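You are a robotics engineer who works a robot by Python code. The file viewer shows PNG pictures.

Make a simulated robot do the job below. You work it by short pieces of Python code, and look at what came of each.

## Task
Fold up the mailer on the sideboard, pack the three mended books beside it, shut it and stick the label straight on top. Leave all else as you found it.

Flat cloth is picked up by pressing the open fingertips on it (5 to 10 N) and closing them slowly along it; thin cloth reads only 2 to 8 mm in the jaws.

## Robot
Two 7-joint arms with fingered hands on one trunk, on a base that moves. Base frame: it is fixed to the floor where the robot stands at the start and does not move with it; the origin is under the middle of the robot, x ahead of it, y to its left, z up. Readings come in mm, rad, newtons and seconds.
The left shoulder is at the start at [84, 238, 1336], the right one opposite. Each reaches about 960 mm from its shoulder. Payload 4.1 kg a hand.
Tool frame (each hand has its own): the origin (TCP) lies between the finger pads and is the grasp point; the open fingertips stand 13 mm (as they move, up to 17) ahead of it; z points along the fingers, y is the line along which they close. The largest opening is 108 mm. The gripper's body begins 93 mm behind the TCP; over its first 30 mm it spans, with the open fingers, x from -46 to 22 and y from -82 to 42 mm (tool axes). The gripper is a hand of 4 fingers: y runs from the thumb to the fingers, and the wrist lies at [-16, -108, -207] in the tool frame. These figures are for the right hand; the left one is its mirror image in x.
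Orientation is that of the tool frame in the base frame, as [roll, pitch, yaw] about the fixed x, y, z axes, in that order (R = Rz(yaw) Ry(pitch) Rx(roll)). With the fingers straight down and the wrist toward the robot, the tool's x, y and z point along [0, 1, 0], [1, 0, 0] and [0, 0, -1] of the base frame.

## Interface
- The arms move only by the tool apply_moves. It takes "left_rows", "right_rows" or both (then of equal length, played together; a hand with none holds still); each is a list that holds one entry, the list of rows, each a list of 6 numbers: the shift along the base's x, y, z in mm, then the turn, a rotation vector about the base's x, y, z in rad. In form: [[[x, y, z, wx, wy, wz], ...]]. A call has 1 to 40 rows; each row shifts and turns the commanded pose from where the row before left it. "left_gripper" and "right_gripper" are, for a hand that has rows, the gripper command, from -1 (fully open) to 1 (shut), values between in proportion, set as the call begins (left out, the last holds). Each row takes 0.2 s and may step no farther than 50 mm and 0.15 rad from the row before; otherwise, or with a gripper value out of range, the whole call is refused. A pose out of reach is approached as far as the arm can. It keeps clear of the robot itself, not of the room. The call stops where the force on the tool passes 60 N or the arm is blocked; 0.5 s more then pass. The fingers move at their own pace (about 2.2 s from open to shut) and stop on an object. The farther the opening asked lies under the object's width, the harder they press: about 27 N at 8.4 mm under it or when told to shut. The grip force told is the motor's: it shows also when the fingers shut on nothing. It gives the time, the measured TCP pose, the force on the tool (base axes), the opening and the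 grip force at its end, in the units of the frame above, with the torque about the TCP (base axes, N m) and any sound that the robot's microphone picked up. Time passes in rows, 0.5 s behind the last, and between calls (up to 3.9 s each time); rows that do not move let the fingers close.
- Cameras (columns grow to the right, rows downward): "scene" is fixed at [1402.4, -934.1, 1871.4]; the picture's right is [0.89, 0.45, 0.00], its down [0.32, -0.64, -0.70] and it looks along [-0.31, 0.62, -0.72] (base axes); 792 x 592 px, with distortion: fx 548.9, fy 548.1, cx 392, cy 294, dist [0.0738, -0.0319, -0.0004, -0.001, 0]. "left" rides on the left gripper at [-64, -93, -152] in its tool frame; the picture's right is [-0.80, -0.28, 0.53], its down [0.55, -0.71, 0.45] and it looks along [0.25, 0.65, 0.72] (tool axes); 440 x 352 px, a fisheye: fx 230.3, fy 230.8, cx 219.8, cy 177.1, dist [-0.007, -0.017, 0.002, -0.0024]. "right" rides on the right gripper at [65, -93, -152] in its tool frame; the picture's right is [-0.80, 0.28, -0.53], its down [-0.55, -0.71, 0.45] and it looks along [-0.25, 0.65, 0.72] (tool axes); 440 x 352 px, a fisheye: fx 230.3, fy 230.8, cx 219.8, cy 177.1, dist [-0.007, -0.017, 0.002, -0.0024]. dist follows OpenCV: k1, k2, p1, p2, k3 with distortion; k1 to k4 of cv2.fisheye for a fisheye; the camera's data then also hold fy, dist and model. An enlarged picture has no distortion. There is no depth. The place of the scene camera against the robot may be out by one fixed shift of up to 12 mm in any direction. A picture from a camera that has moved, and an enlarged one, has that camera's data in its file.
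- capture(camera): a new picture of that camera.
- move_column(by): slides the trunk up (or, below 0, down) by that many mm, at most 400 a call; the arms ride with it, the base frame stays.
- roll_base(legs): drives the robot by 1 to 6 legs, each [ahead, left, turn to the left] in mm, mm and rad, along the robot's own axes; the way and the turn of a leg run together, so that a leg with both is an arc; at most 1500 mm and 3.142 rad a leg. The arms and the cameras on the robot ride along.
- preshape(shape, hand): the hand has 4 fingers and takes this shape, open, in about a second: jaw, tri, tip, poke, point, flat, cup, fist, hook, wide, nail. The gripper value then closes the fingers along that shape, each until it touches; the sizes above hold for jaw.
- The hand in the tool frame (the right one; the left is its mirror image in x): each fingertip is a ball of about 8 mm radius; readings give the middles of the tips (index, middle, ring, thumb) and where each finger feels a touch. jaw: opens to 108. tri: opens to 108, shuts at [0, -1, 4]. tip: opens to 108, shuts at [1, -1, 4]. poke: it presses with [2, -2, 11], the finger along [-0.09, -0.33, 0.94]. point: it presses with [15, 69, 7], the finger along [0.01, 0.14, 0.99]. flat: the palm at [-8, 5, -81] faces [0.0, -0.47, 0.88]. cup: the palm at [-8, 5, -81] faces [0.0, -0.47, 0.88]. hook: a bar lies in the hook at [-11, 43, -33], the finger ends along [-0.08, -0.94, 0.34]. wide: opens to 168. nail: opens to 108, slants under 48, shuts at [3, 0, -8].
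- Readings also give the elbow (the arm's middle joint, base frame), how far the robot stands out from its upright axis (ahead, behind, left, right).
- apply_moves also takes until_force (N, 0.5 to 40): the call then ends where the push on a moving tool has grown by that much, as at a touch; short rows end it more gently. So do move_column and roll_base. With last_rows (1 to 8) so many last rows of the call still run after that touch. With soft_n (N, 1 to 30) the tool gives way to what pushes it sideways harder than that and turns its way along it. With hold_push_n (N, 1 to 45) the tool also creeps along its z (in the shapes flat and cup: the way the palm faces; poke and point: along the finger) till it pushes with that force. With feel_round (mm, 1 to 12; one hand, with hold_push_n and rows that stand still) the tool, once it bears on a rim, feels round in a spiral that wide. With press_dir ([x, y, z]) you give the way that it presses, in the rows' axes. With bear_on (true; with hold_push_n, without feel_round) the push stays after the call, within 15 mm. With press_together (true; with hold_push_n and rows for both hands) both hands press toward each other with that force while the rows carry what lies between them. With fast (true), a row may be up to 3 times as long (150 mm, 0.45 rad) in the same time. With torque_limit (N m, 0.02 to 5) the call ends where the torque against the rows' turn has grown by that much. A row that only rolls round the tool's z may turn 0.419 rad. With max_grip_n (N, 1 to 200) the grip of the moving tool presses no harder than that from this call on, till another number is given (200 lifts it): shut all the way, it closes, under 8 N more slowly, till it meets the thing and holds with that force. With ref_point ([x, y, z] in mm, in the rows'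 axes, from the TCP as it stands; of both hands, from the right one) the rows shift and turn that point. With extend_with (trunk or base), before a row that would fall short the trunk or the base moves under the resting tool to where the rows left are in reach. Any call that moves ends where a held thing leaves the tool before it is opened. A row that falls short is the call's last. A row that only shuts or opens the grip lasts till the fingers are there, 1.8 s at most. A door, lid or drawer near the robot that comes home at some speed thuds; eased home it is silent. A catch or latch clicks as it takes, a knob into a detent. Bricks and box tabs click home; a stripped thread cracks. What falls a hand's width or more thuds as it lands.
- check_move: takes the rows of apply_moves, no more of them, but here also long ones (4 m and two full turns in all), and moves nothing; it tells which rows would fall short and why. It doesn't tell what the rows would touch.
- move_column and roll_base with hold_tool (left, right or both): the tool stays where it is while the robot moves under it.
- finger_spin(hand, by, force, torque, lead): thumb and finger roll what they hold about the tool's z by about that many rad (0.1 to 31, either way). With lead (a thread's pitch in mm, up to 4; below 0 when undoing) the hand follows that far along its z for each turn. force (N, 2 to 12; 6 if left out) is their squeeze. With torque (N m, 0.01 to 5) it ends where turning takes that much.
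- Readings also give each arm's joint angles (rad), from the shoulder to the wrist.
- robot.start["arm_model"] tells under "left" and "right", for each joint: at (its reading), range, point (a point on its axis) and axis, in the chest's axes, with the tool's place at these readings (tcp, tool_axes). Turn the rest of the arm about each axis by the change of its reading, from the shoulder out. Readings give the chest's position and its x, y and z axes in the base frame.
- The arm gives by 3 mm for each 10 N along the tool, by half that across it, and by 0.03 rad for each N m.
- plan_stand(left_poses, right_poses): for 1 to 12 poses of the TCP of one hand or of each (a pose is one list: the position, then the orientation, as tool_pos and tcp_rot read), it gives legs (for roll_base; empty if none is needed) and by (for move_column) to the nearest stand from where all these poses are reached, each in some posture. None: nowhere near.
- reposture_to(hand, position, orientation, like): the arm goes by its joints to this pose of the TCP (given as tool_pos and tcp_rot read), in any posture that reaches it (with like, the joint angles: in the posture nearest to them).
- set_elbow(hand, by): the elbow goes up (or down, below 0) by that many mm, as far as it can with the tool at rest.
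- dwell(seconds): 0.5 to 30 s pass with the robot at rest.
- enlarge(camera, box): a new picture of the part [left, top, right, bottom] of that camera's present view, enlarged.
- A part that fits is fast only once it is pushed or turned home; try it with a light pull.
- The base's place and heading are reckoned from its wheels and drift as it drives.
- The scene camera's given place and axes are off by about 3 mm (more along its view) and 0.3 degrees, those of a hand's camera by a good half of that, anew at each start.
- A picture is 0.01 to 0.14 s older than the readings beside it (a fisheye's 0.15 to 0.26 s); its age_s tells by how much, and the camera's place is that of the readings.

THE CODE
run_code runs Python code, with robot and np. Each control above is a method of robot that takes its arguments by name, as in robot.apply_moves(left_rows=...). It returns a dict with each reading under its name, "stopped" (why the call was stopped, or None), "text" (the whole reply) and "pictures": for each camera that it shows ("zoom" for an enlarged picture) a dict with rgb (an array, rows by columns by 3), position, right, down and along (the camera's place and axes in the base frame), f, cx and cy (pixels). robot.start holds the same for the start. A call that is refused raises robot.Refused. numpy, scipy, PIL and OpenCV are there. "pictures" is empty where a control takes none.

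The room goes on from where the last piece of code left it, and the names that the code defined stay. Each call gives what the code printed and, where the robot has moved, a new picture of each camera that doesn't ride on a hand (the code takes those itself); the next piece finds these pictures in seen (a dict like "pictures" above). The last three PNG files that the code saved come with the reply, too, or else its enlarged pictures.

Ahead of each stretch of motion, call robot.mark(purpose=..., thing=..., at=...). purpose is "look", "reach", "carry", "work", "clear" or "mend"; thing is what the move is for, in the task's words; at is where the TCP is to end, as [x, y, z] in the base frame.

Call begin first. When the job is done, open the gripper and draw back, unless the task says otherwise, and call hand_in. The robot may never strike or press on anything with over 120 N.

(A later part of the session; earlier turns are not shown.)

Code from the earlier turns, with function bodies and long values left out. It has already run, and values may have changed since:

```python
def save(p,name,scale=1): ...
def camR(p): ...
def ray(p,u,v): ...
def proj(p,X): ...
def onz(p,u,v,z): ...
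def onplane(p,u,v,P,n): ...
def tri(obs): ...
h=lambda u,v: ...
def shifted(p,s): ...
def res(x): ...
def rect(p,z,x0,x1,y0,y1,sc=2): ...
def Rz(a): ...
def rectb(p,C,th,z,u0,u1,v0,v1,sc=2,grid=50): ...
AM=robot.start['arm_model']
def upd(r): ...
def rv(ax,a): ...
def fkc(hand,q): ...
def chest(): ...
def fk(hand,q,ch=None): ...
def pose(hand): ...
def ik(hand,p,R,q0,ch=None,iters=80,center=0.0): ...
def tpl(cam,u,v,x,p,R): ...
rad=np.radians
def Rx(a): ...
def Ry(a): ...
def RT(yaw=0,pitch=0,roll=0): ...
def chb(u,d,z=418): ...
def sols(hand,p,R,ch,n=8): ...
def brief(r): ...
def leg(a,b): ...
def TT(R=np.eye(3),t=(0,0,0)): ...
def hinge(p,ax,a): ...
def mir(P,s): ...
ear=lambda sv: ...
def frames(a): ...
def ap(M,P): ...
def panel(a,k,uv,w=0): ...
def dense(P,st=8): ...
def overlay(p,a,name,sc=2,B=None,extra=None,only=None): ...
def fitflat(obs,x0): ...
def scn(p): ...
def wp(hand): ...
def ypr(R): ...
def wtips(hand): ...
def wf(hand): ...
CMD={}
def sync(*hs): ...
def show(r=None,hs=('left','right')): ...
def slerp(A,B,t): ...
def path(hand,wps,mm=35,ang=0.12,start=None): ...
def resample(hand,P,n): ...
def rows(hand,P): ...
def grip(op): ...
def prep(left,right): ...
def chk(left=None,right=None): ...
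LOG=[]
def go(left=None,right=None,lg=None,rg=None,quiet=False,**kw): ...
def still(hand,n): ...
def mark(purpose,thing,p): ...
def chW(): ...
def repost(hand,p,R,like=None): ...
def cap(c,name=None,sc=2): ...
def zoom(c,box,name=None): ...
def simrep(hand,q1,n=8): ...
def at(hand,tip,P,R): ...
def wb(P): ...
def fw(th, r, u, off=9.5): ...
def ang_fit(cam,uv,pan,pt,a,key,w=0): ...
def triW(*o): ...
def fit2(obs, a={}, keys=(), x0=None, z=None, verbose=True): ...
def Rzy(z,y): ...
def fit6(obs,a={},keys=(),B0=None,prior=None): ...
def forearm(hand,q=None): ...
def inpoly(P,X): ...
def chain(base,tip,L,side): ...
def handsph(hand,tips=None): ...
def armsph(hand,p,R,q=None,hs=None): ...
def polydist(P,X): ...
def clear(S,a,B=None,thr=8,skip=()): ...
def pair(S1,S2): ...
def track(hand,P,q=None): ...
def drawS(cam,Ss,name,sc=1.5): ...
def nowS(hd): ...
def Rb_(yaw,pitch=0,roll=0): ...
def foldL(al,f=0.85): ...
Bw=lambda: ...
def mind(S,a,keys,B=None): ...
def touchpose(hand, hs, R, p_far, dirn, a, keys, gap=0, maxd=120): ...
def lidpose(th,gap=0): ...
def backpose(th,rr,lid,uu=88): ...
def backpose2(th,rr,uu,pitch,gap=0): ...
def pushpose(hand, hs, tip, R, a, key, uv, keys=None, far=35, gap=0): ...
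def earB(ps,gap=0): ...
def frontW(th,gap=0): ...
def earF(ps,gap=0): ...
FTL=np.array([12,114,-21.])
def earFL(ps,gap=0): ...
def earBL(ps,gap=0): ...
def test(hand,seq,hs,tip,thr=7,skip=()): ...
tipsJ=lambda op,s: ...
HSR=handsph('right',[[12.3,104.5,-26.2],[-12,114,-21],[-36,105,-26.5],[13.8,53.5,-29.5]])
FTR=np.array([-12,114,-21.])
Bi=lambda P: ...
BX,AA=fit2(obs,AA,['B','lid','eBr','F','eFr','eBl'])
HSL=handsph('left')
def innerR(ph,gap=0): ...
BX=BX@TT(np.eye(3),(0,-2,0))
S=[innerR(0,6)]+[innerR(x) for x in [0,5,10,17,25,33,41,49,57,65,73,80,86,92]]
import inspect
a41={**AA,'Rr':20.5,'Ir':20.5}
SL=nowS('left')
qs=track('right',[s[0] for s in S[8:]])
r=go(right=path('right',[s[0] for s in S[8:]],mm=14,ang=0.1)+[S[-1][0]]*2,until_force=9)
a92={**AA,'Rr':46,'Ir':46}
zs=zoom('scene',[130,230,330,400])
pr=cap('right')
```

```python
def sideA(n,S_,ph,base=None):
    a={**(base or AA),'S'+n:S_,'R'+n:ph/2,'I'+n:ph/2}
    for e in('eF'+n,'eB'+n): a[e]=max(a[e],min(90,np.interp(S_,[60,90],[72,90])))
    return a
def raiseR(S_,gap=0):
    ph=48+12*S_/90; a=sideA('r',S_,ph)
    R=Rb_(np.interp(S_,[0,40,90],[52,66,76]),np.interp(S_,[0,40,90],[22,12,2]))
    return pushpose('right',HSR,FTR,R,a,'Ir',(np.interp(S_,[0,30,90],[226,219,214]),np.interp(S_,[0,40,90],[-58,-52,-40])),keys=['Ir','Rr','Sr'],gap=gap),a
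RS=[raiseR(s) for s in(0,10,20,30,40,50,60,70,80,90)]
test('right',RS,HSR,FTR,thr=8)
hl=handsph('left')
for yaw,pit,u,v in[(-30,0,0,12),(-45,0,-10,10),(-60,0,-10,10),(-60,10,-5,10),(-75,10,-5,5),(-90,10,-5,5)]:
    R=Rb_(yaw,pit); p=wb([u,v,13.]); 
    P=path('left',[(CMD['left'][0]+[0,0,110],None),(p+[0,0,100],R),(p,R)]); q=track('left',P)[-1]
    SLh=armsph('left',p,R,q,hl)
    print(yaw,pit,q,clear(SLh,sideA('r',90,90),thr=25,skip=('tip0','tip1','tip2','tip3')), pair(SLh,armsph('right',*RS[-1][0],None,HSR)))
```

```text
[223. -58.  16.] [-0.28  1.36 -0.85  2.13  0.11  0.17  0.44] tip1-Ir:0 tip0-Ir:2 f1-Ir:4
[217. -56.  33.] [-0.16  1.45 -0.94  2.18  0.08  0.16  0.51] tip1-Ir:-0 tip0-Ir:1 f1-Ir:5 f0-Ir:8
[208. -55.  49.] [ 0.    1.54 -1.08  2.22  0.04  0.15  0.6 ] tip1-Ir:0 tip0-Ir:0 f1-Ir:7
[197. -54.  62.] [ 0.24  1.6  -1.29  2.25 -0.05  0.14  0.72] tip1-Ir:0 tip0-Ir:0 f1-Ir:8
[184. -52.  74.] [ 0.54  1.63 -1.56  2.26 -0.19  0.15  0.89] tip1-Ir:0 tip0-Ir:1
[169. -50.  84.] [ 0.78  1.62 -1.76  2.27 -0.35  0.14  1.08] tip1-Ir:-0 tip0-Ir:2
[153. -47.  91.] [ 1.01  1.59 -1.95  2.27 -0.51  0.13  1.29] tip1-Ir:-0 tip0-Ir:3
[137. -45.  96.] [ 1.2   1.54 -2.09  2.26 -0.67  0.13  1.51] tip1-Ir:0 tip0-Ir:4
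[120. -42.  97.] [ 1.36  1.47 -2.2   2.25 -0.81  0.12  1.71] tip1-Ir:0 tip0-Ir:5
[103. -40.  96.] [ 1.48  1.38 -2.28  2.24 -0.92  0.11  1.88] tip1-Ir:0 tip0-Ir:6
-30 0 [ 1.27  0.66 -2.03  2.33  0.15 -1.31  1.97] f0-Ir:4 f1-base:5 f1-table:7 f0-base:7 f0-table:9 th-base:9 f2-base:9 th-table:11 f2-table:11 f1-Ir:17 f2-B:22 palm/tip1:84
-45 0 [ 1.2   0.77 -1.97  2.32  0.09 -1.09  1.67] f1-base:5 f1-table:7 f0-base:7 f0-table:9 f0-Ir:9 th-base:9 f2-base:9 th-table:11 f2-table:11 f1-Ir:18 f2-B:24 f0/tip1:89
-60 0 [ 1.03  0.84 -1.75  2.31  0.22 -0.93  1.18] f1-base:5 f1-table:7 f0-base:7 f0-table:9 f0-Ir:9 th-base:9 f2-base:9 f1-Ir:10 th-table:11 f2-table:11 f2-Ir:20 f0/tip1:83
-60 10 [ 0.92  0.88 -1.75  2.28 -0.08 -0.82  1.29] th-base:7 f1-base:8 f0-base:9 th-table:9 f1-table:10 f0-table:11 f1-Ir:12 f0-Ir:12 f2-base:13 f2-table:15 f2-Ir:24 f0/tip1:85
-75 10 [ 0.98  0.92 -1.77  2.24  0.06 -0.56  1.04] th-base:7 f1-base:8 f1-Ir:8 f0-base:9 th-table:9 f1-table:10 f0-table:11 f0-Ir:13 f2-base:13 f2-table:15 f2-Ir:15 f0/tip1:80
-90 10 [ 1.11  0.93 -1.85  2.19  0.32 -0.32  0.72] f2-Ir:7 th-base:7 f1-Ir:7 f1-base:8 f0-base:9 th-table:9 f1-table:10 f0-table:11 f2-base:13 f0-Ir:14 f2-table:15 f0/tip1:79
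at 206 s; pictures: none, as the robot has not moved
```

```python
def rollpose(hand,S_,ph,d,op=None,hth=None,v=-8,thgap=0,tilt=None,yawoff=0,Rr=None):
    s=1 if hand=='right' else -1; n='r' if s>0 else 'l'
    a=sideA(n,S_,ph)
    if Rr is not None: a['R'+n]=Rr; a['I'+n]=ph-Rr
    Pf=panel(a,'I'+n,[(s*(196.5+d),0)],-3-8)[0]
    th=lambda h_: panel(a,'S'+n,[(s*(116+h_),0)],-3-8-thgap)[0]
    if tilt is not None:
        y=np.array([-s*np.cos(rad(tilt)),0,np.sin(rad(tilt))])
    else:
        if hth is None:
            hs_=np.linspace(12,72,121); D=np.array([np.linalg.norm(Pf-th(x)) for x in hs_]); hth=hs_[np.abs(D-16.5-op).argmin()]
        Pt=th(hth); y=(Pf-Pt)/np.linalg.norm(Pf-Pt); op=np.linalg.norm(Pf-Pt)-16.5
    z=np.array([-s*y[2],0,s*y[0]]); Rb=Rz(rad(-s*yawoff))@Rzy(z,y)
    T=np.array(tipsJ(op,s)); mid=(T[0]+T[1])/2; mid[0]=0
    p=Pf+[0,v,0]-Rb@mid; Rw=Bw()[:3,:3]@Rb
    return (wb(p),Rw),a,op,hth,np.degrees(np.arcsin(y[2]))
def showroll(hand,L,other=None,q=None,thr=6):
    s=1 if hand=='right' else -1
    qs=track(hand,[l[0] for l in L],q)
    for (P,a,op,hth,tl),q in zip(L,qs):
        hs=handsph(hand,tipsJ(op,s)); SS=armsph(hand,*P,q,hs); n='r' if s>0 else 'l'
        print('S%.0f ph%.0f op%.0f hth%s tilt%.0f'%(a['S'+n],a['R'+n]+a['I'+n],op,None if hth is None else round(hth),tl),Bi(P[0]).round(),q,clear(SS,a,thr=thr),pair(other,SS) if other else '')
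    return qs
RO=[rollpose('right',42,44,45,op=66,tilt=52,yawoff=12),rollpose('right',55,48,45,op=66,tilt=52,yawoff=8),rollpose('right',70,52,45,op=66,tilt=50,yawoff=4),rollpose('right',82,56,46,op=66,tilt=46),
    rollpose('right',89,60,48,op=66),rollpose('right',89,75,50,op=66),rollpose('right',89,90,52,op=66),rollpose('right',89,105,55,op=66),rollpose('right',89,118,57,op=66),
    rollpose('right',89,135,54,op=46),rollpose('right',89,155,52,hth=20),rollpose('right',89,170,52,hth=20),rollpose('right',90,180,52,hth=20)]
for yaw,pit,u,v in[(-45,5,-40,8)]:
    R=Rb_(yaw,pit); p=wb([u,v,13.]); 
    P=path('left',[(CMD['left'][0]+[0,0,110],None),(p+[0,0,100],R),(p,R)]); q=track('left',P)[-1]
    SLh=armsph('left',p,R,q,hl)
    print(yaw,pit,q,clear(SLh,sideA('r',90,90),thr=25,skip=('tip0','tip1','tip2','tip3')))
    showroll('right',RO,SLh)
```

```text
-45 5 [ 1.22  0.85 -2.11  2.34 -0.16 -1.04  1.8 ] f1-base:6 f0-base:8 f1-table:8 th-base:8 f0-table:10 th-table:10 f2-base:11 f2-table:13
S42 ph44 op66 hthNone tilt52 [214. -14.  68.] [ 0.41  1.26 -1.25  1.83  0.1   0.89  0.64] tip0-Ir:-2 f1-Ir:0 f0-Ir:0 tip1-Ir:2 f0/tip0:187
S55 ph48 op66 hthNone tilt52 [187. -12.  82.] [ 0.47  1.23 -1.28  1.85  0.04  0.87  0.7 ] tip0-Ir:-2 tip1-Ir:1 f1-Ir:4 f0-Ir:4 f0/tip0:162
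S70 ph52 op66 hthNone tilt50 [154. -10.  89.] [ 0.55  1.19 -1.31  1.87 -0.03  0.82  0.79] tip0-Ir:-1 tip1-Ir:0 tip2-Ir:5 f1-Ir:5 f0/tip1:129
S82 ph56 op66 hthNone tilt46 [128.  -8.  89.] [ 0.65  1.15 -1.37  1.88 -0.12  0.77  0.88] tip0-Ir:-1 tip1-Ir:-1 tip2-Ir:3 f0/tip1:100
S89 ph60 op66 hth46 tilt54 [105.  -8.  80.] [ 0.57  1.05 -1.32  1.81 -0.06  0.84  0.8 ] tip0-Ir:-0 tip1-Ir:-0 tip3-Sr:0 tip2-Ir:3 f0/tip1:81
S89 ph75 op66 hth44 tilt45 [100.  -8.  74.] [ 0.65  1.09 -1.38  1.87 -0.16  0.69  0.91] tip0-Ir:-0 tip1-Ir:-0 tip3-Sr:0 tip2-Ir:3 f0/tip1:70
S89 ph90 op66 hth38 tilt38 [96. -8. 66.] [ 0.72  1.1  -1.44  1.9  -0.25  0.59  1.01] tip0-Ir:-0 tip1-Ir:-0 tip3-Sr:0 tip2-Ir:2 tip3-eFr:6 f0/f1:59
S89 ph105 op66 hth30 tilt33 [93. -8. 54.] [ 0.78  1.1  -1.5   1.91 -0.33  0.52  1.09] tip0-Ir:-0 tip1-Ir:-0 tip3-Sr:0 tip2-Ir:2 tip3-eFr:4 f0/f1:52
S89 ph118 op66 hth15 tilt33 [93. -8. 39.] [ 0.75  1.07 -1.48  1.88 -0.34  0.54  1.07] tip0-Ir:-0 tip1-Ir:-0 tip3-Sr:0 tip2-Ir:1 f0/f1:51
S89 ph135 op46 hth29 tilt16 [97. -8. 40.] [ 1.11  1.08 -1.8   1.96 -0.58  0.32  1.45] tip1-Ir:-1 tip0-Ir:-1 tip3-Sr:-0 tip2-Ir:1 tip3-eFr:3 th-Sr:6 f0/f1:51
S89 ph155 op32 hth20 tilt16 [104.  -8.  29.] [ 1.06  1.08 -1.77  1.94 -0.6   0.35  1.44] tip0-Ir:-0 tip1-Ir:-0 tip3-Sr:-0 tip2-Ir:0 tip3-eFr:4 f0/f1:60
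S89 ph170 op18 hth20 tilt9 [109.  -8.  25.] [ 1.21  1.06 -1.91  1.95 -0.72  0.29  1.62] tip0-Ir:-0 tip1-Ir:-0 tip2-Ir:-0 tip3-Sr:-0 tip3-eFr:4 th-Sr:6 f0/f1:64
S90 ph180 op9 hth20 tilt4 [113.  -8.  24.] [ 1.33  1.02 -2.02  1.95 -0.81  0.26  1.77] tip2-Ir:-1 tip1-Ir:-1 tip0-Ir:-0 tip3-Sr:-0 tip2-eBr:3 tip0-eFr:4 tip3-eFr:4 th-Sr:5 tip2-Sr:6 tip1-Sr:6 tip0-Sr:6 f0/f1:66
at 206 s; pictures: none, as the robot has not moved
```

```python
P0=raiseR(0,gap=4)[0]
wps=[innerR(78,gap=3)[0],innerR(62,gap=4)[0],innerR(48,gap=5)[0],P0]
mark('reach','mailer: right side wall',P0[0])
r=go(right=path('right',wps,mm=18,ang=0.12),until_force=9)
a_=sideA('r',0,46)
zs=zoom('scene',[130,230,330,400]); overlay(zs,a_,'a.png',sc=1)
R=Rb_(-45,5); pH=wb([-25,8,13.])
p0=CMD['left'][0]; R0=CMD['left'][1]
PL=path('left',[(p0+[3,0,30],R0,20),(p0+[0,0,85],R0,30),(wb([140,4,118]),slerp(R0,R,.15)),(wb([70,6,118]),slerp(R0,R,.55)),(wb([5,8,85]),slerp(R0,R,.9)),(pH+[0,0,35],R),(pH+[0,0,6],R,15)])
test('left',[(p,a_) for p in PL],hl,np.zeros(3),thr=10)
```

```text
t 210.5 stopped: None ['left_still pressing with: 20', 'left_touch: [[-5.4, 7.1, 10.9], [14.9, 5.0, 12.4], -, [-5.1, -8.3, 11.7]]', "right joints allow a turn about the tool's z of: [2.094, -2.967]"]
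  R [ 327.8 -206.4  -47.1] ypr [58.6 22.   0.2] err [ 0.3 -0.5  1.4] F [0.  0.  0.5] open 0.0 g 0.0 q [-0.28  1.37 -0.84  2.14  0.13  0.18  0.41] elb [ 642. -499.  318.]
[170.  -3.  28.] [ 1.26  0.14 -1.73  1.99  0.55 -1.72  2.18] tip2-eBr:4 f2-eBr:6
[172.  -3.  44.] [ 1.29  0.14 -1.71  2.01  0.58 -1.74  2.18] f2-eBr:7 tip2-eBr:7
[170.  -3.  71.] [ 1.35  0.16 -1.68  2.06  0.64 -1.76  2.2 ] f2-eBr:7
[169.  -3.  98.] [ 1.42  0.18 -1.65  2.11  0.71 -1.76  2.23] 
[154.   1. 108.] [ 1.46  0.23 -1.67  2.17  0.71 -1.72  2.22] 
[140.   4. 118.] [ 1.48  0.29 -1.69  2.23  0.7  -1.68  2.2 ] 
[117.   5. 118.] [ 1.47  0.37 -1.73  2.3   0.61 -1.63  2.14] 
[ 93.   5. 118.] [ 1.45  0.45 -1.76  2.37  0.52 -1.58  2.06] 
[ 70.   6. 118.] [ 1.41  0.54 -1.78  2.42  0.43 -1.52  1.97] 
[ 48.   7. 107.] [ 1.34  0.62 -1.8   2.45  0.33 -1.46  1.87] 
[27.  7. 96.] [ 1.27  0.7  -1.81  2.47  0.23 -1.38  1.76] 
[ 5.  8. 85.] [ 1.19  0.78 -1.81  2.47  0.15 -1.29  1.64] 
[-10.   8.  66.] [ 1.11  0.83 -1.81  2.45  0.09 -1.23  1.57] 
[-25.   8.  48.] [ 1.03  0.87 -1.79  2.43  0.03 -1.16  1.5 ] 
[-25.   8.  34.] [ 0.97  0.86 -1.76  2.4   0.01 -1.15  1.46] 
[-25.   8.  19.] [ 0.91  0.85 -1.73  2.37 -0.01 -1.14  1.43] tip0-base:7 tip1-base:8 tip3-base:8 tip0-table:9 tip1-table:10
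at 210 s; pictures: scene, a.png
```

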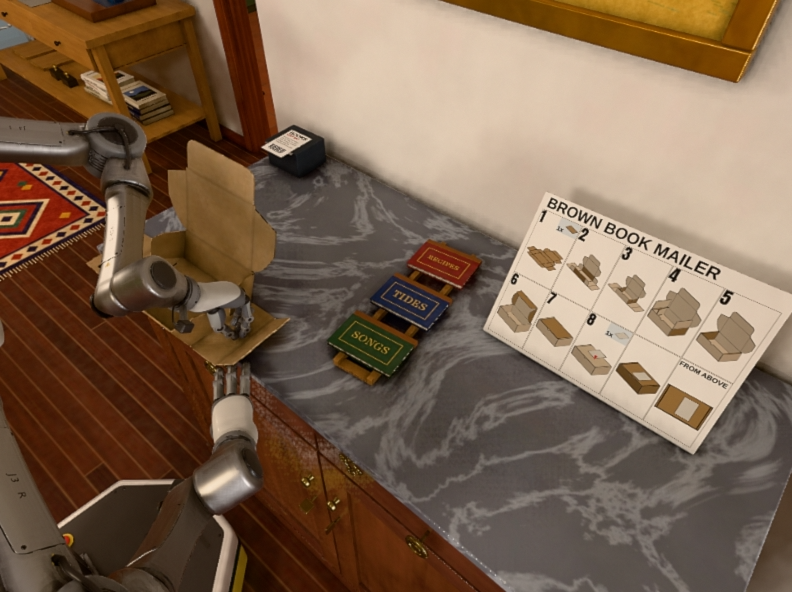

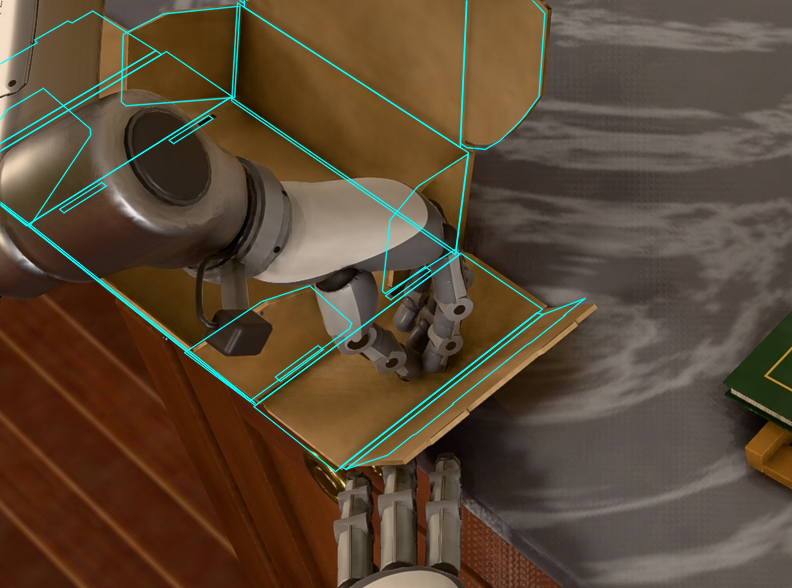

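```python
print(np.array(AM['left']['range']).T)
mark('reach','mailer: hold the base',pH)
r=go(left=path('left',[(p0+[3,0,30],R0,20),(p0+[0,0,90],R0,30)]))
sync('left')
PL=path('left',[(wb([140,4,120]),slerp(R0,R,.15)),(wb([70,8,120]),slerp(R0,R,.55)),(wb([5,12,85]),slerp(R0,R,.9)),(pH+[0,0,35],R),(pH+[0,0,6],R,15)])
c=chk(left=PL)
```

```text
[[-1.15 -0.4  -2.57  0.03 -2.86 -2.01 -3.  ]
 [ 2.97  2.57  2.57  2.51  2.86  2.01  3.  ]]
t 211.4 stopped: stopped in row 3 (left hand): the held thing left the tool; the commanded pose is now the measured one ["left joints allow a turn about the tool's z of: [3.491, -0.873]", 'stopped in row 3 (left hand): the held thing left the tool; the commanded pose is now the measured one']
  L [188.1 -95.3  16.6] ypr [-1.7  0.2  0. ] err [0. 0. 0.] F [0.3 0.7 1. ] open 2.4 g 0.0 q [ 1.24  0.13 -1.75  1.98  0.52 -1.72  2.19] elb [-149.  -86.  282.]
check 14 rows: every row is in reach
left fingertips at the last pose, as now bent (base frame): [[624.0, -404.0, 1029.0], [614.0, -388.0, 1029.0], [605.0, -374.0, 1033.0], [603.0, -408.0, 1027.0]]
at 211 s; pictures: scene
```

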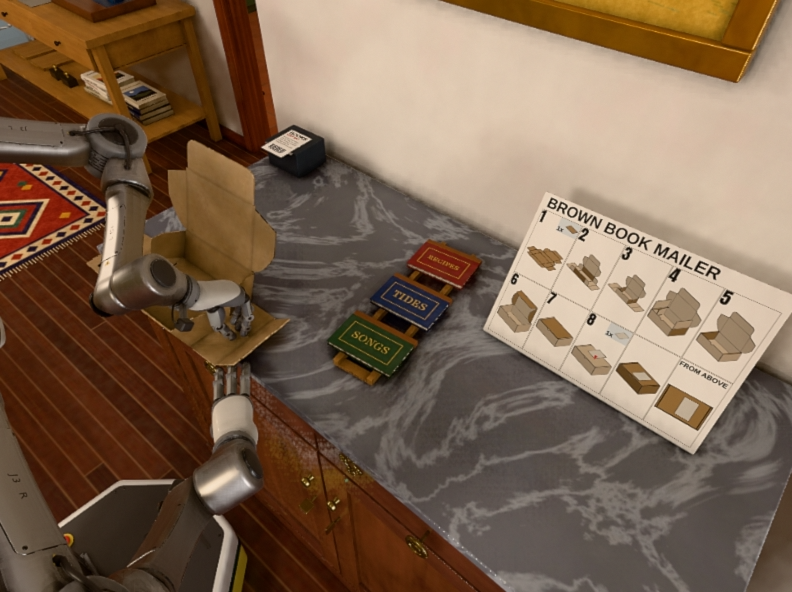

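```python
p0=CMD['left'][0]
PL=path('left',[(p0+[3,0,15],R0,20),(p0+[0,0,85],R0,35),(wb([140,4,120]),slerp(R0,R,.15)),(wb([70,8,120]),slerp(R0,R,.55)),(wb([5,12,85]),slerp(R0,R,.9)),(pH+[0,0,35],R),(pH+[0,0,3],R,12)])
r=go(left=PL)
if not r['stopped']:
    mark('work','mailer: hold the base',pH)
    r=go(left=still('left',6),hold_push_n=25,bear_on=True)
zs=zoom('scene',[130,230,330,400]); overlay(zs,sideA('r',0,40),'a.png',sc=1)
pr=cap('right'); overlay(pr,sideA('r',0,40),'b.png')
```

```text
t 215.3 stopped: None ["left joints allow a turn about the tool's z of: [4.363, -1.047]"]
  L [  -8.7 -106.9   15.4] ypr [-38.7   5.1   0.1] err [-1.7 -0.2 -1.1] F [-0.1 -0.3  0.4] open 2.4 g 0.1 q [ 1.16  0.83 -2.03  2.35 -0.12 -1.09  1.73] elb [-407. -124.  331.]
t 217.0 stopped: None ['left_mean force: [-5.54, 0.15, 20.38]', 'left_still pressing with: 25', 'left_touch: [-, -, -, [-4.6, -14.8, 13.3]]', 'right_mean force: [-0.08, -0.07, 0.05]', "left joints allow a turn about the tool's z of: [4.363, -1.047]"]
  L [  -8.3 -105.9   15.4] ypr [-38.9   4.8  -0.1] err [0. 0. 0.] F [-5.6 -1.9 25.4] open 4.1 g 0.1 q [ 1.16  0.83 -2.02  2.34 -0.1  -1.08  1.72] elb [-405. -125.  336.]
at 217 s; pictures: scene, a.png, b.png
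```

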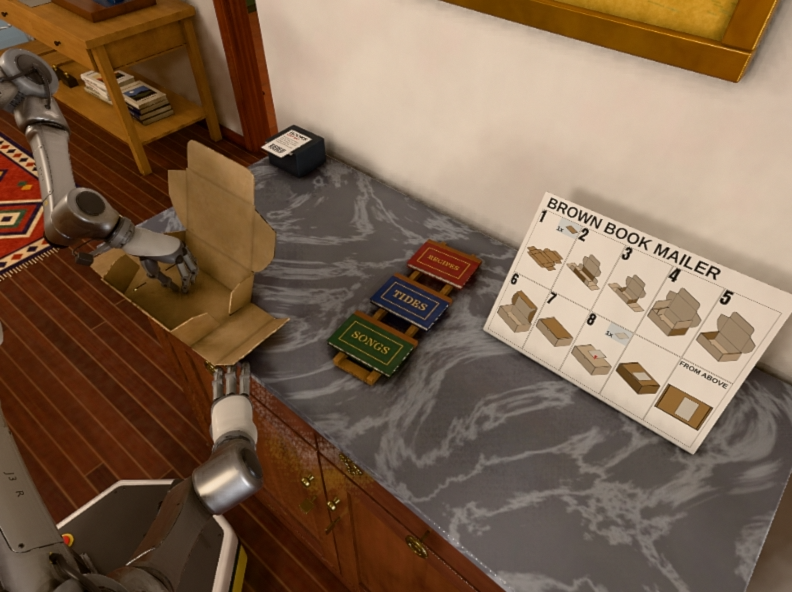

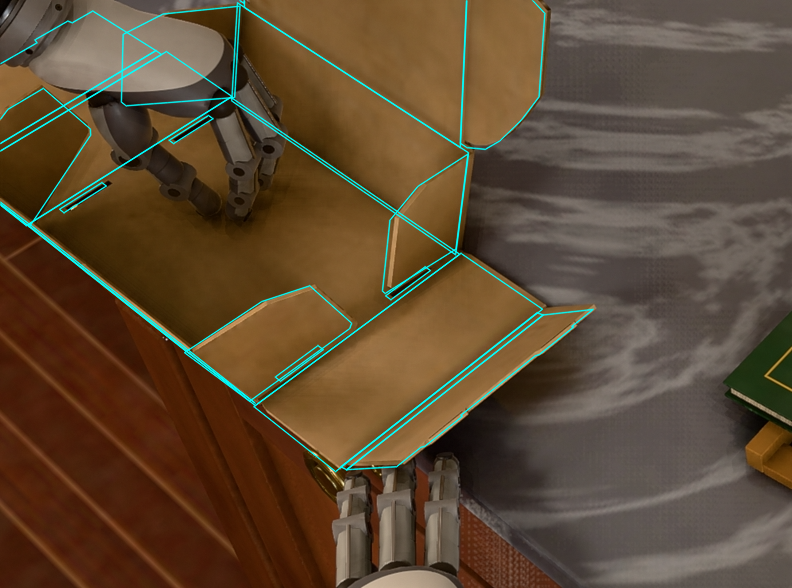

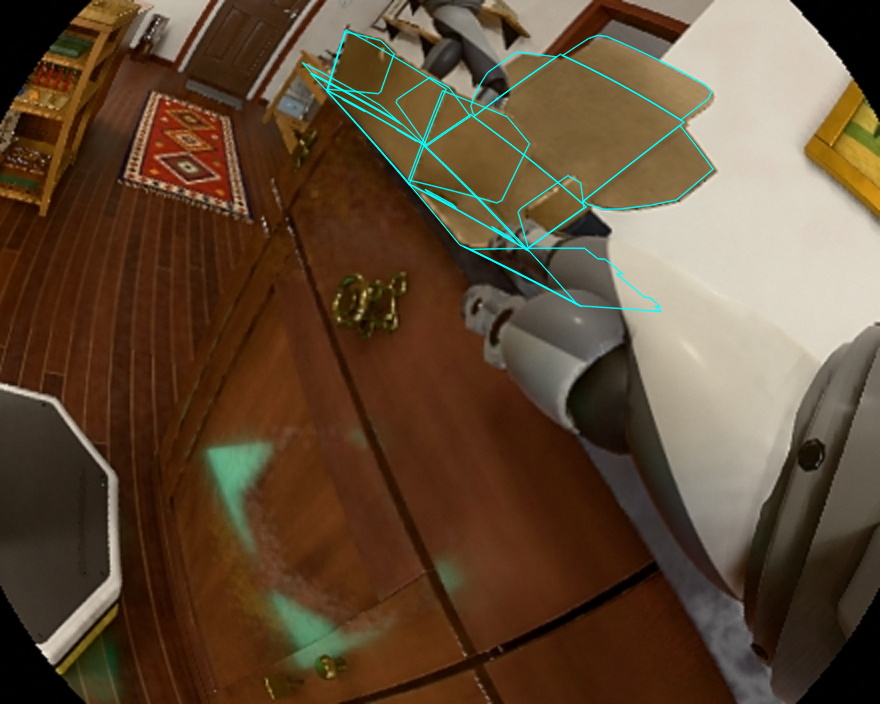

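```python
def raiseR(S_,gap=0):
    ph=46+12*S_/90; a=sideA('r',S_,ph)
    R=Rb_(np.interp(S_,[0,40,90],[52,66,76]),np.interp(S_,[0,40,90],[22,12,2]))
    return pushpose('right',HSR,FTR,R,a,'Ir',(np.interp(S_,[0,30,90],[226,219,214]),np.interp(S_,[0,40,90],[-58,-45,-25])),keys=['Ir','Rr','Sr'],gap=gap),a
RS=[raiseR(s) for s in(0,10,20,30,40,50,60,70,80,88)]
mark('work','mailer: raise the right side wall',RS[-1][0][0])
r=go(right=path('right',[s[0] for s in RS[:7]],mm=10,ang=0.1),until_force=12)
show(hs=('left',))
zs=zoom('scene',[130,230,330,400]); overlay(zs,RS[6][1],'a.png',sc=1)
pr=cap('right'); overlay(pr,RS[6][1],'b.png')
```

```text
t 222.5 stopped: None ['left_still pressing with: 25', 'left_touch: [-, -, -, [-4.3, -13.8, 13.2]]', 'right_touch: [-, [-7.4, 121.2, -16.6], -, -]', "right joints allow a turn about the tool's z of: [0.698, -4.014]"]
  R [ 279.5 -170.6   56.9] ypr [76.5  8.2  0.2] err [-0.7 -1.6  1.6] F [ 1.9 -0.5  1.3] open 0.0 g 0.1 q [ 1.12  1.59 -2.08  2.31 -0.27  0.09  1.05] elb [ 638. -324.  465.]
  L [  -8.  -105.6   15.5] ypr [-38.9   4.8  -0.1] err [0.3 0.2 0.1] F [-5.5 -1.3 24.1] open 3.9 g 0.1 q [ 1.16  0.83 -2.02  2.35 -0.1  -1.08  1.72] elb [-405. -125.  336.]
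at 222 s; pictures: scene, a.png, b.png
```

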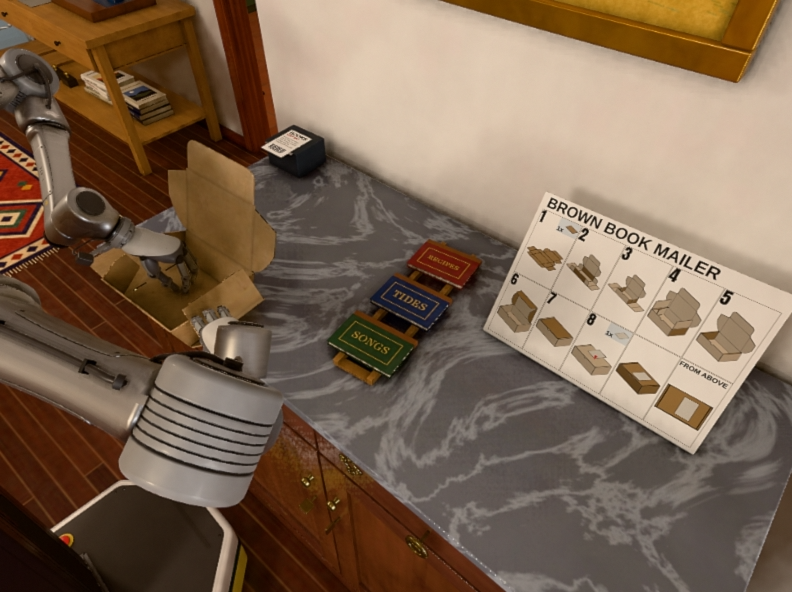

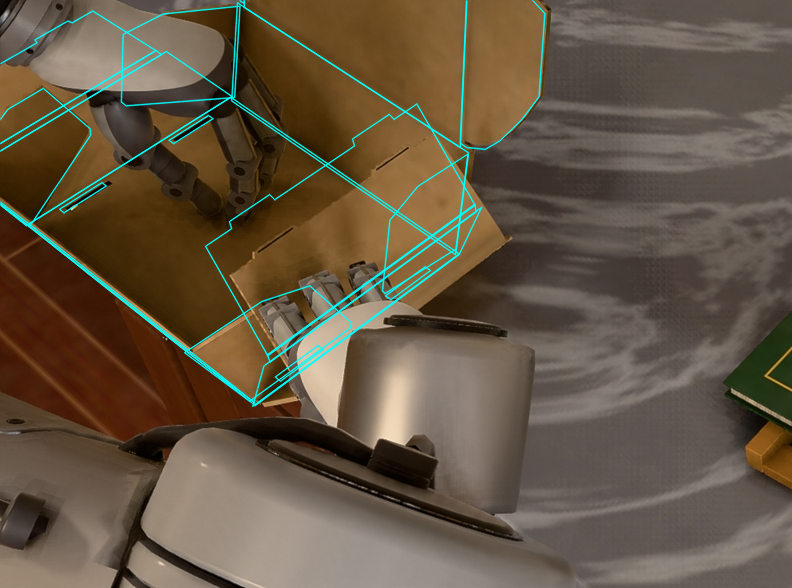

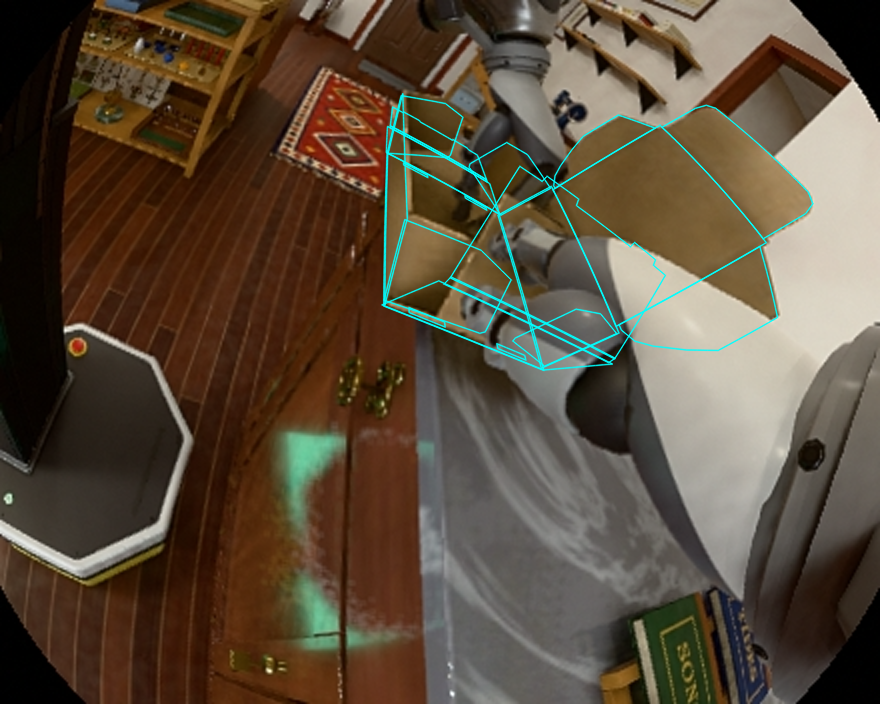

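```python
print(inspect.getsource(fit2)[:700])
z2=zoom('scene',[175,250,275,350],'b.png')
from scipy.optimize import least_squares
def fitang(obs,a,keys,link=None,B=None):
    B=BX if B is None else B
    def mk(x):
        aa={**a,**dict(zip(keys,x))}
        if link: link(aa)
        return aa
    def f(x):
        aa=mk(x); out=[]
        for o in obs:
            X=ap(B,panel(aa,o[3],[o[4]],o[5] if len(o)>5 else 0)); d=np.linalg.norm(X[0]-o[0]['position'])
            out+=list((proj(o[0],X)[0]-[o[1],o[2]])*d/o[0]['f'])
        return np.array(out)
    s=least_squares(f,[a.get(k,0) for k in keys]); print(dict(zip(keys,s.x.round(1))),s.fun.round(1)); return mk(s.x)
def lk(aa): aa['Rr']=aa['Ir']
a_=fitang([(zs,231,277,'Ir',(268,-71.5),-3),(zs,508,238,'Sr',(190,78),-1.5)],RS[6][1],['Sr','Ir'],lk)
overlay(zs,a_,'a.png',sc=1)
```

```text
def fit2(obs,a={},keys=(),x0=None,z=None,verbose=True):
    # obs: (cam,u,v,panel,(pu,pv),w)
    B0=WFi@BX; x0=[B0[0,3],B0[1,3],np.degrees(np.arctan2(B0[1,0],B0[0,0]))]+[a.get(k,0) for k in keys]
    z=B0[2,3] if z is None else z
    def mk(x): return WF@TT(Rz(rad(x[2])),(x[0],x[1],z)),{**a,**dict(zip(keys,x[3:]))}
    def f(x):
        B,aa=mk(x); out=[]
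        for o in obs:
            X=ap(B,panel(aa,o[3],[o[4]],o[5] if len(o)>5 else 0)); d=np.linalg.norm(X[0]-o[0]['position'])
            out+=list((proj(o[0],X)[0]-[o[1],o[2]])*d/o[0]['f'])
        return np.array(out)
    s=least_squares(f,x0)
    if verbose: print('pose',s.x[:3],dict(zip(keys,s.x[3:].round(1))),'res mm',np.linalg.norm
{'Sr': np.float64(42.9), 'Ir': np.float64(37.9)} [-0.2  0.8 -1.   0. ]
at 222 s; pictures: b.png, a.png
```

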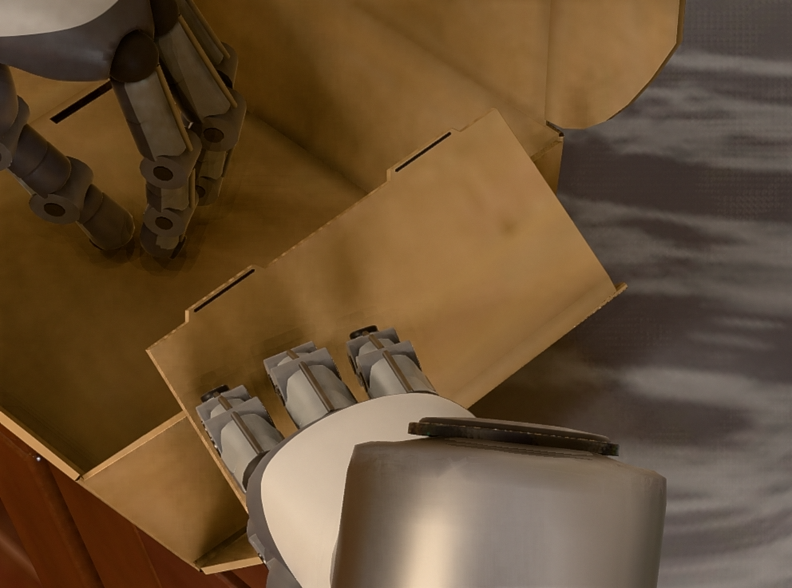

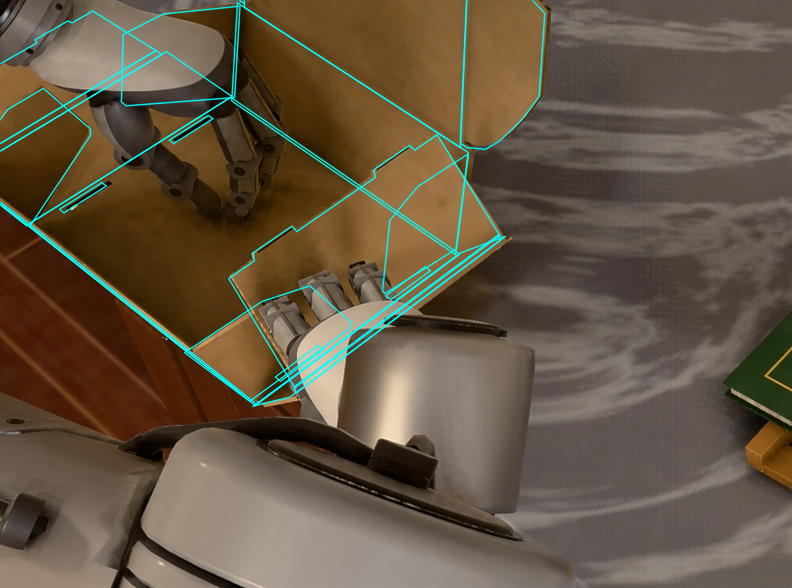

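```python
def flatpush(hand,S_,ph,key,u,v,yaw,pit,gap=0):
    s=1 if hand=='right' else -1; n='r' if s>0 else 'l'; a=sideA(n,S_,ph)
    return pushpose(hand,HSR if s>0 else HSL,FTR if s>0 else FTL,Rb_(s*yaw,pit),a,key+n,(s*u,v),keys=['I'+n,'R'+n,'S'+n],gap=gap),a
print(Bi(wtips('right')).round())
RS=[flatpush('right',48,66,'I',222,-36,70,12),flatpush('right',53,55,'I',207,-34,71,16),flatpush('right',57,47,'R',194,-32,72,19),flatpush('right',62,42,'S',184,-30,73,21),
    flatpush('right',70,41,'S',181,-26,75,20),flatpush('right',79,41,'S',180,-22,76,18),flatpush('right',88,41,'S',180,-20,77,16)]
test('right',RS,HSR,FTR,thr=8)
print(clear(armsph('right',*RS[3][0],track('right',[s[0] for s in RS[:4]])[-1],HSR),RS[3][1],thr=60,skip=('tip0','tip1','tip2','f0','f1','f2','th','tip3')))
```

```text
[[156. -64.  98.]
 [154. -39.  91.]
 [170. -20.  97.]
 [202. -84.  94.]]
[165. -36.  87.] [ 0.82  1.59 -1.78  2.23 -0.23  0.19  0.97] tip1-Ir:0 tip0-Ir:3
[168. -34.  77.] [ 0.63  1.55 -1.6   2.16 -0.17  0.27  0.87] tip1-Ir:0 tip0-Ir:3 tip1-Rr:4 tip0-Rr:8
[167. -32.  63.] [ 0.53  1.49 -1.51  2.09 -0.14  0.33  0.8 ] tip1-Rr:0 tip1-Ir:0 tip1-Sr:1 tip0-Rr:2 tip0-Ir:2 tip0-Sr:4
[157. -30.  54.] [ 0.49  1.43 -1.48  2.04 -0.15  0.36  0.78] tip1-Sr:0 tip1-Rr:2 tip0-Sr:2 tip0-Rr:3 f1-Sr:7 f1-Rr:7 tip0-Ir:7 tip1-Ir:7
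[148. -26.  56.] [ 0.57  1.42 -1.52  2.03 -0.21  0.37  0.86] tip1-Sr:-0 tip0-Sr:3 tip1-Rr:3 tip0-Rr:5 f1-Sr:8
[138. -22.  59.] [ 0.65  1.41 -1.58  2.04 -0.29  0.34  0.96] tip1-Sr:0 tip0-Sr:4 tip1-Rr:4 tip0-Rr:6 tip1-eFr:6
[128. -20.  62.] [ 0.74  1.41 -1.64  2.05 -0.37  0.32  1.07] tip1-Sr:-0 tip1-eFr:3 tip1-Rr:4 tip0-Sr:5 tip0-Rr:7
at 222 s; pictures: none, as the robot has not moved
```

```python
mark('work','mailer: raise the right side wall',RS[-1][0][0])
r=go(right=path('right',[s[0] for s in RS],mm=10,ang=0.1),until_force=12)
show(hs=('left',))
zs=zoom('scene',[130,230,330,400]); overlay(zs,RS[-1][1],'a.png',sc=1)
pr=cap('right'); overlay(pr,RS[-1][1],'b.png')
pl=cap('left'); overlay(pl,RS[-1][1],'c.png')
```

```text
t 227.1 stopped: None ['left_still pressing with: 25', 'left_touch: [-, -, -, [-3.8, -14.2, 13.3]]', 'right_touch: [-, [-12.1, 116.1, -16.4], -, -]', "right joints allow a turn about the tool's z of: [1.571, -4.363]"]
  R [ 250.6 -143.4   16.3] ypr [83.9 17.6 -0.5] err [ 0.5 -2.   5.3] F [ 3.9 -2.7  6. ] open 0.0 g 0.1 q [ 0.82  1.43 -1.76  2.11 -0.14  0.28  0.83] elb [ 631. -302.  389.]
  L [  -7.3 -106.3   15.3] ypr [-38.9   4.8   0. ] err [ 1.  -0.5 -0.1] F [-5.7  0.5 24.2] open 3.1 g 0.1 q [ 1.16  0.83 -2.02  2.34 -0.1  -1.08  1.72] elb [-405. -125.  336.]
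at 227 s; pictures: scene, a.png, b.png, c.png
```

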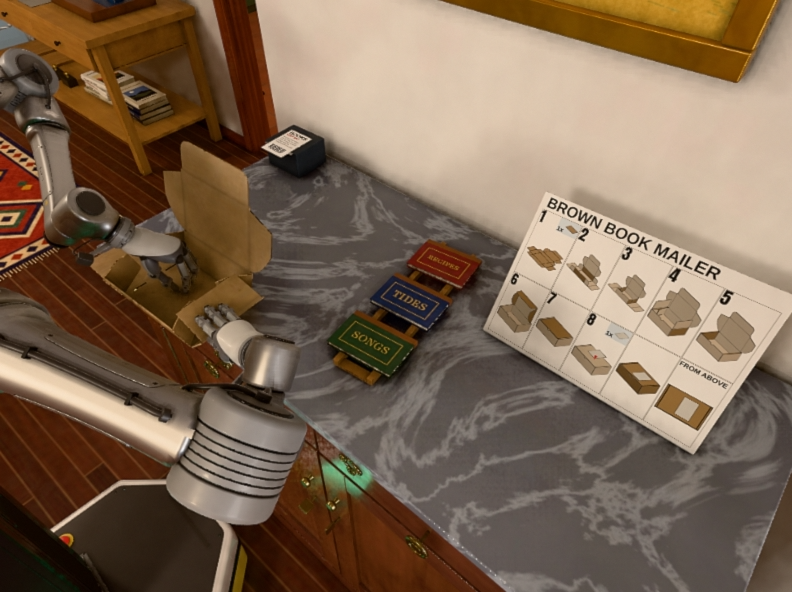

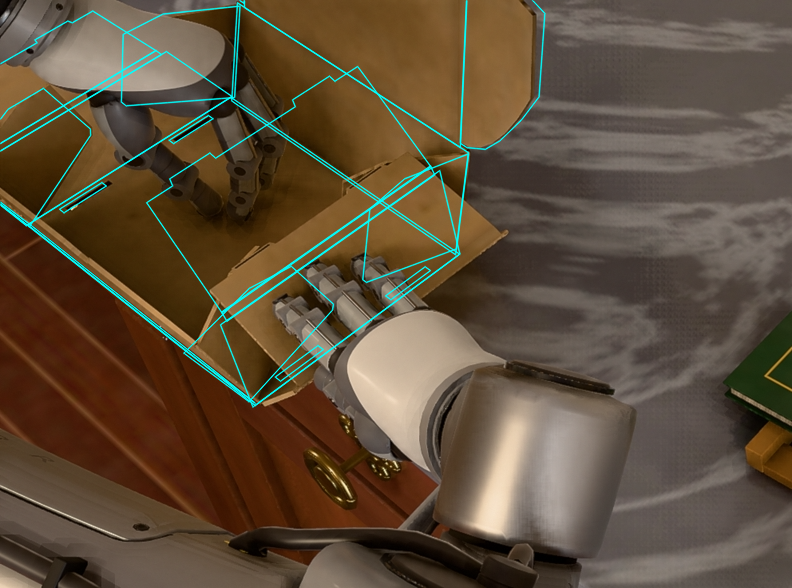

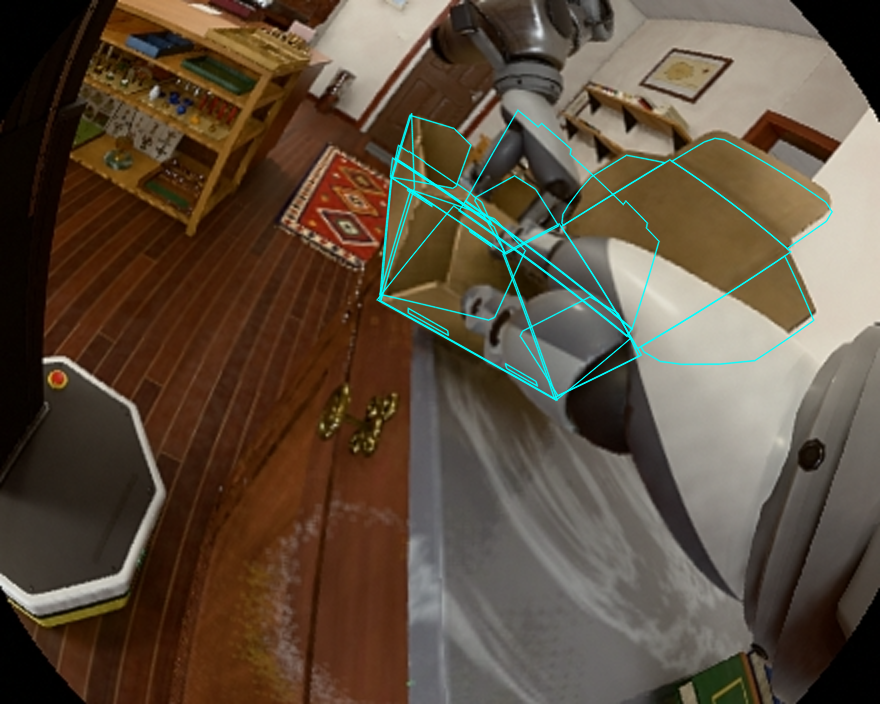

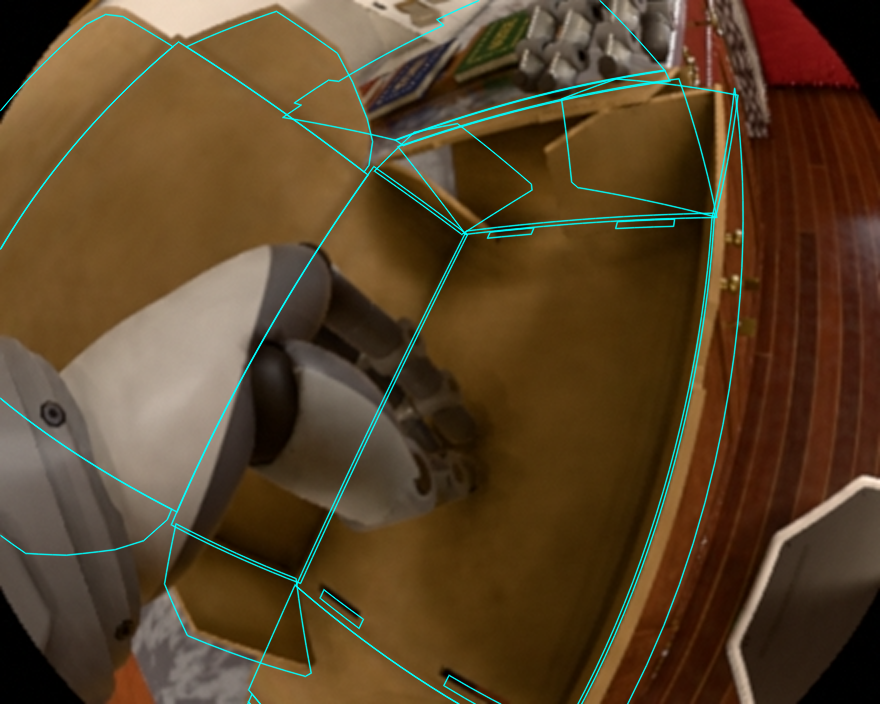

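```python
z2=zoom('scene',[165,250,275,355],'a.png')
z3=zoom('left',[170,20,380,130],'b.png')
a_=fitang([(zs,211,291,'Ir',(268,-71.5),-3),(zs,505,233,'Sr',(190,78),-1.5),(zs,408,154,'Ir',(268,71.5),-3)],sideA('r',45,110),['Sr','Ir'],lk)
print(Bi(wtips('right')).round())
z4=zoom('right',[170,40,340,210],'c.png')
```

```text
{'Sr': np.float64(44.4), 'Ir': np.float64(58.3)} [-2.5  0.9 -0.4  1.4  0.7 -0.6]
[[136. -49.  73.]
 [128. -23.  73.]
 [144.  -3.  73.]
 [183. -62.  60.]]
at 227 s; pictures: a.png, b.png, c.png
```

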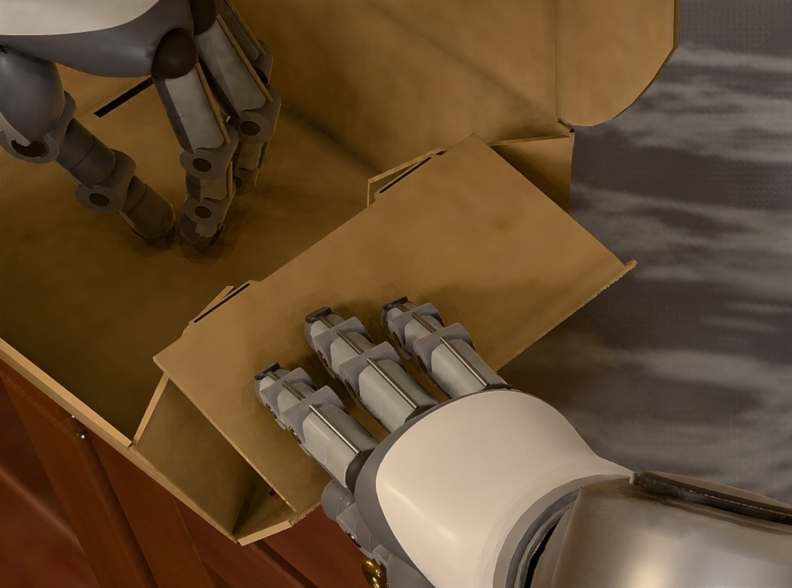

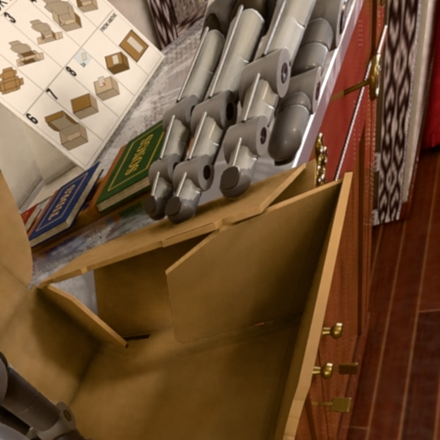

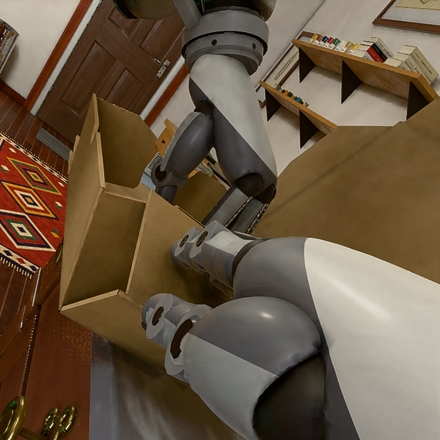

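```python
def tipP(hand,P,yaw,pit,tip=None):
    s=1 if hand=='right' else -1; R=Rb_(s*yaw,pit); tip=(FTR if s>0 else FTL) if tip is None else tip
    return at(hand,tip,wb([s*P[0],P[1],P[2]]),R),R
wps=[tipP('right',(146,-28,90),74,14),tipP('right',(185,-38,98),68,14),tipP('right',(228,-50,82),60,18),tipP('right',(250,-62,45),52,24)]
test('right',[(w,sideA('r',10,60)) for w in wps],HSR,FTR)
mark('mend','mailer: right side wall',wps[-1][0])
r=go(right=path('right',wps,mm=22,ang=0.12))
zs=zoom('scene',[130,230,330,400]); overlay(zs,sideA('r',10,60),'a.png',sc=1)
pr=cap('right'); overlay(pr,sideA('r',10,60),'b.png')
pl=cap('left'); overlay(pl,sideA('r',10,60),'c.png')
```

```text
[146. -28.  90.] [ 0.89  1.52 -1.81  2.18 -0.23  0.24  0.97] th-Ir:-2
[185. -38.  98.] [ 0.67  1.64 -1.63  2.23 -0.16  0.24  0.89] 
[228. -50.  82.] [ 0.11  1.66 -1.16  2.25  0.21  0.24  0.49] tip0-Ir:-2 tip1-Ir:-1 f1-Ir:7
[250. -62.  45.] [-0.28  1.49 -0.85  2.18  0.4   0.27  0.21] 
t 229.8 stopped: None ['left_still pressing with: 25', 'left_touch: [-, -, -, [-4.4, -13.7, 12.7]]', "right joints allow a turn about the tool's z of: [2.443, -4.014]"]
  R [ 347.9 -206.   -18.4] ypr [58.8 23.8  0. ] err [-1.3  0.1  1.7] F [-0.1  0.1  0.3] open 0.0 g 0.1 q [-0.25  1.51 -0.89  2.21  0.51  0.26  0.1 ] elb [ 655. -479.  372.]
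at 230 s; pictures: scene, a.png, b.png, c.png
```

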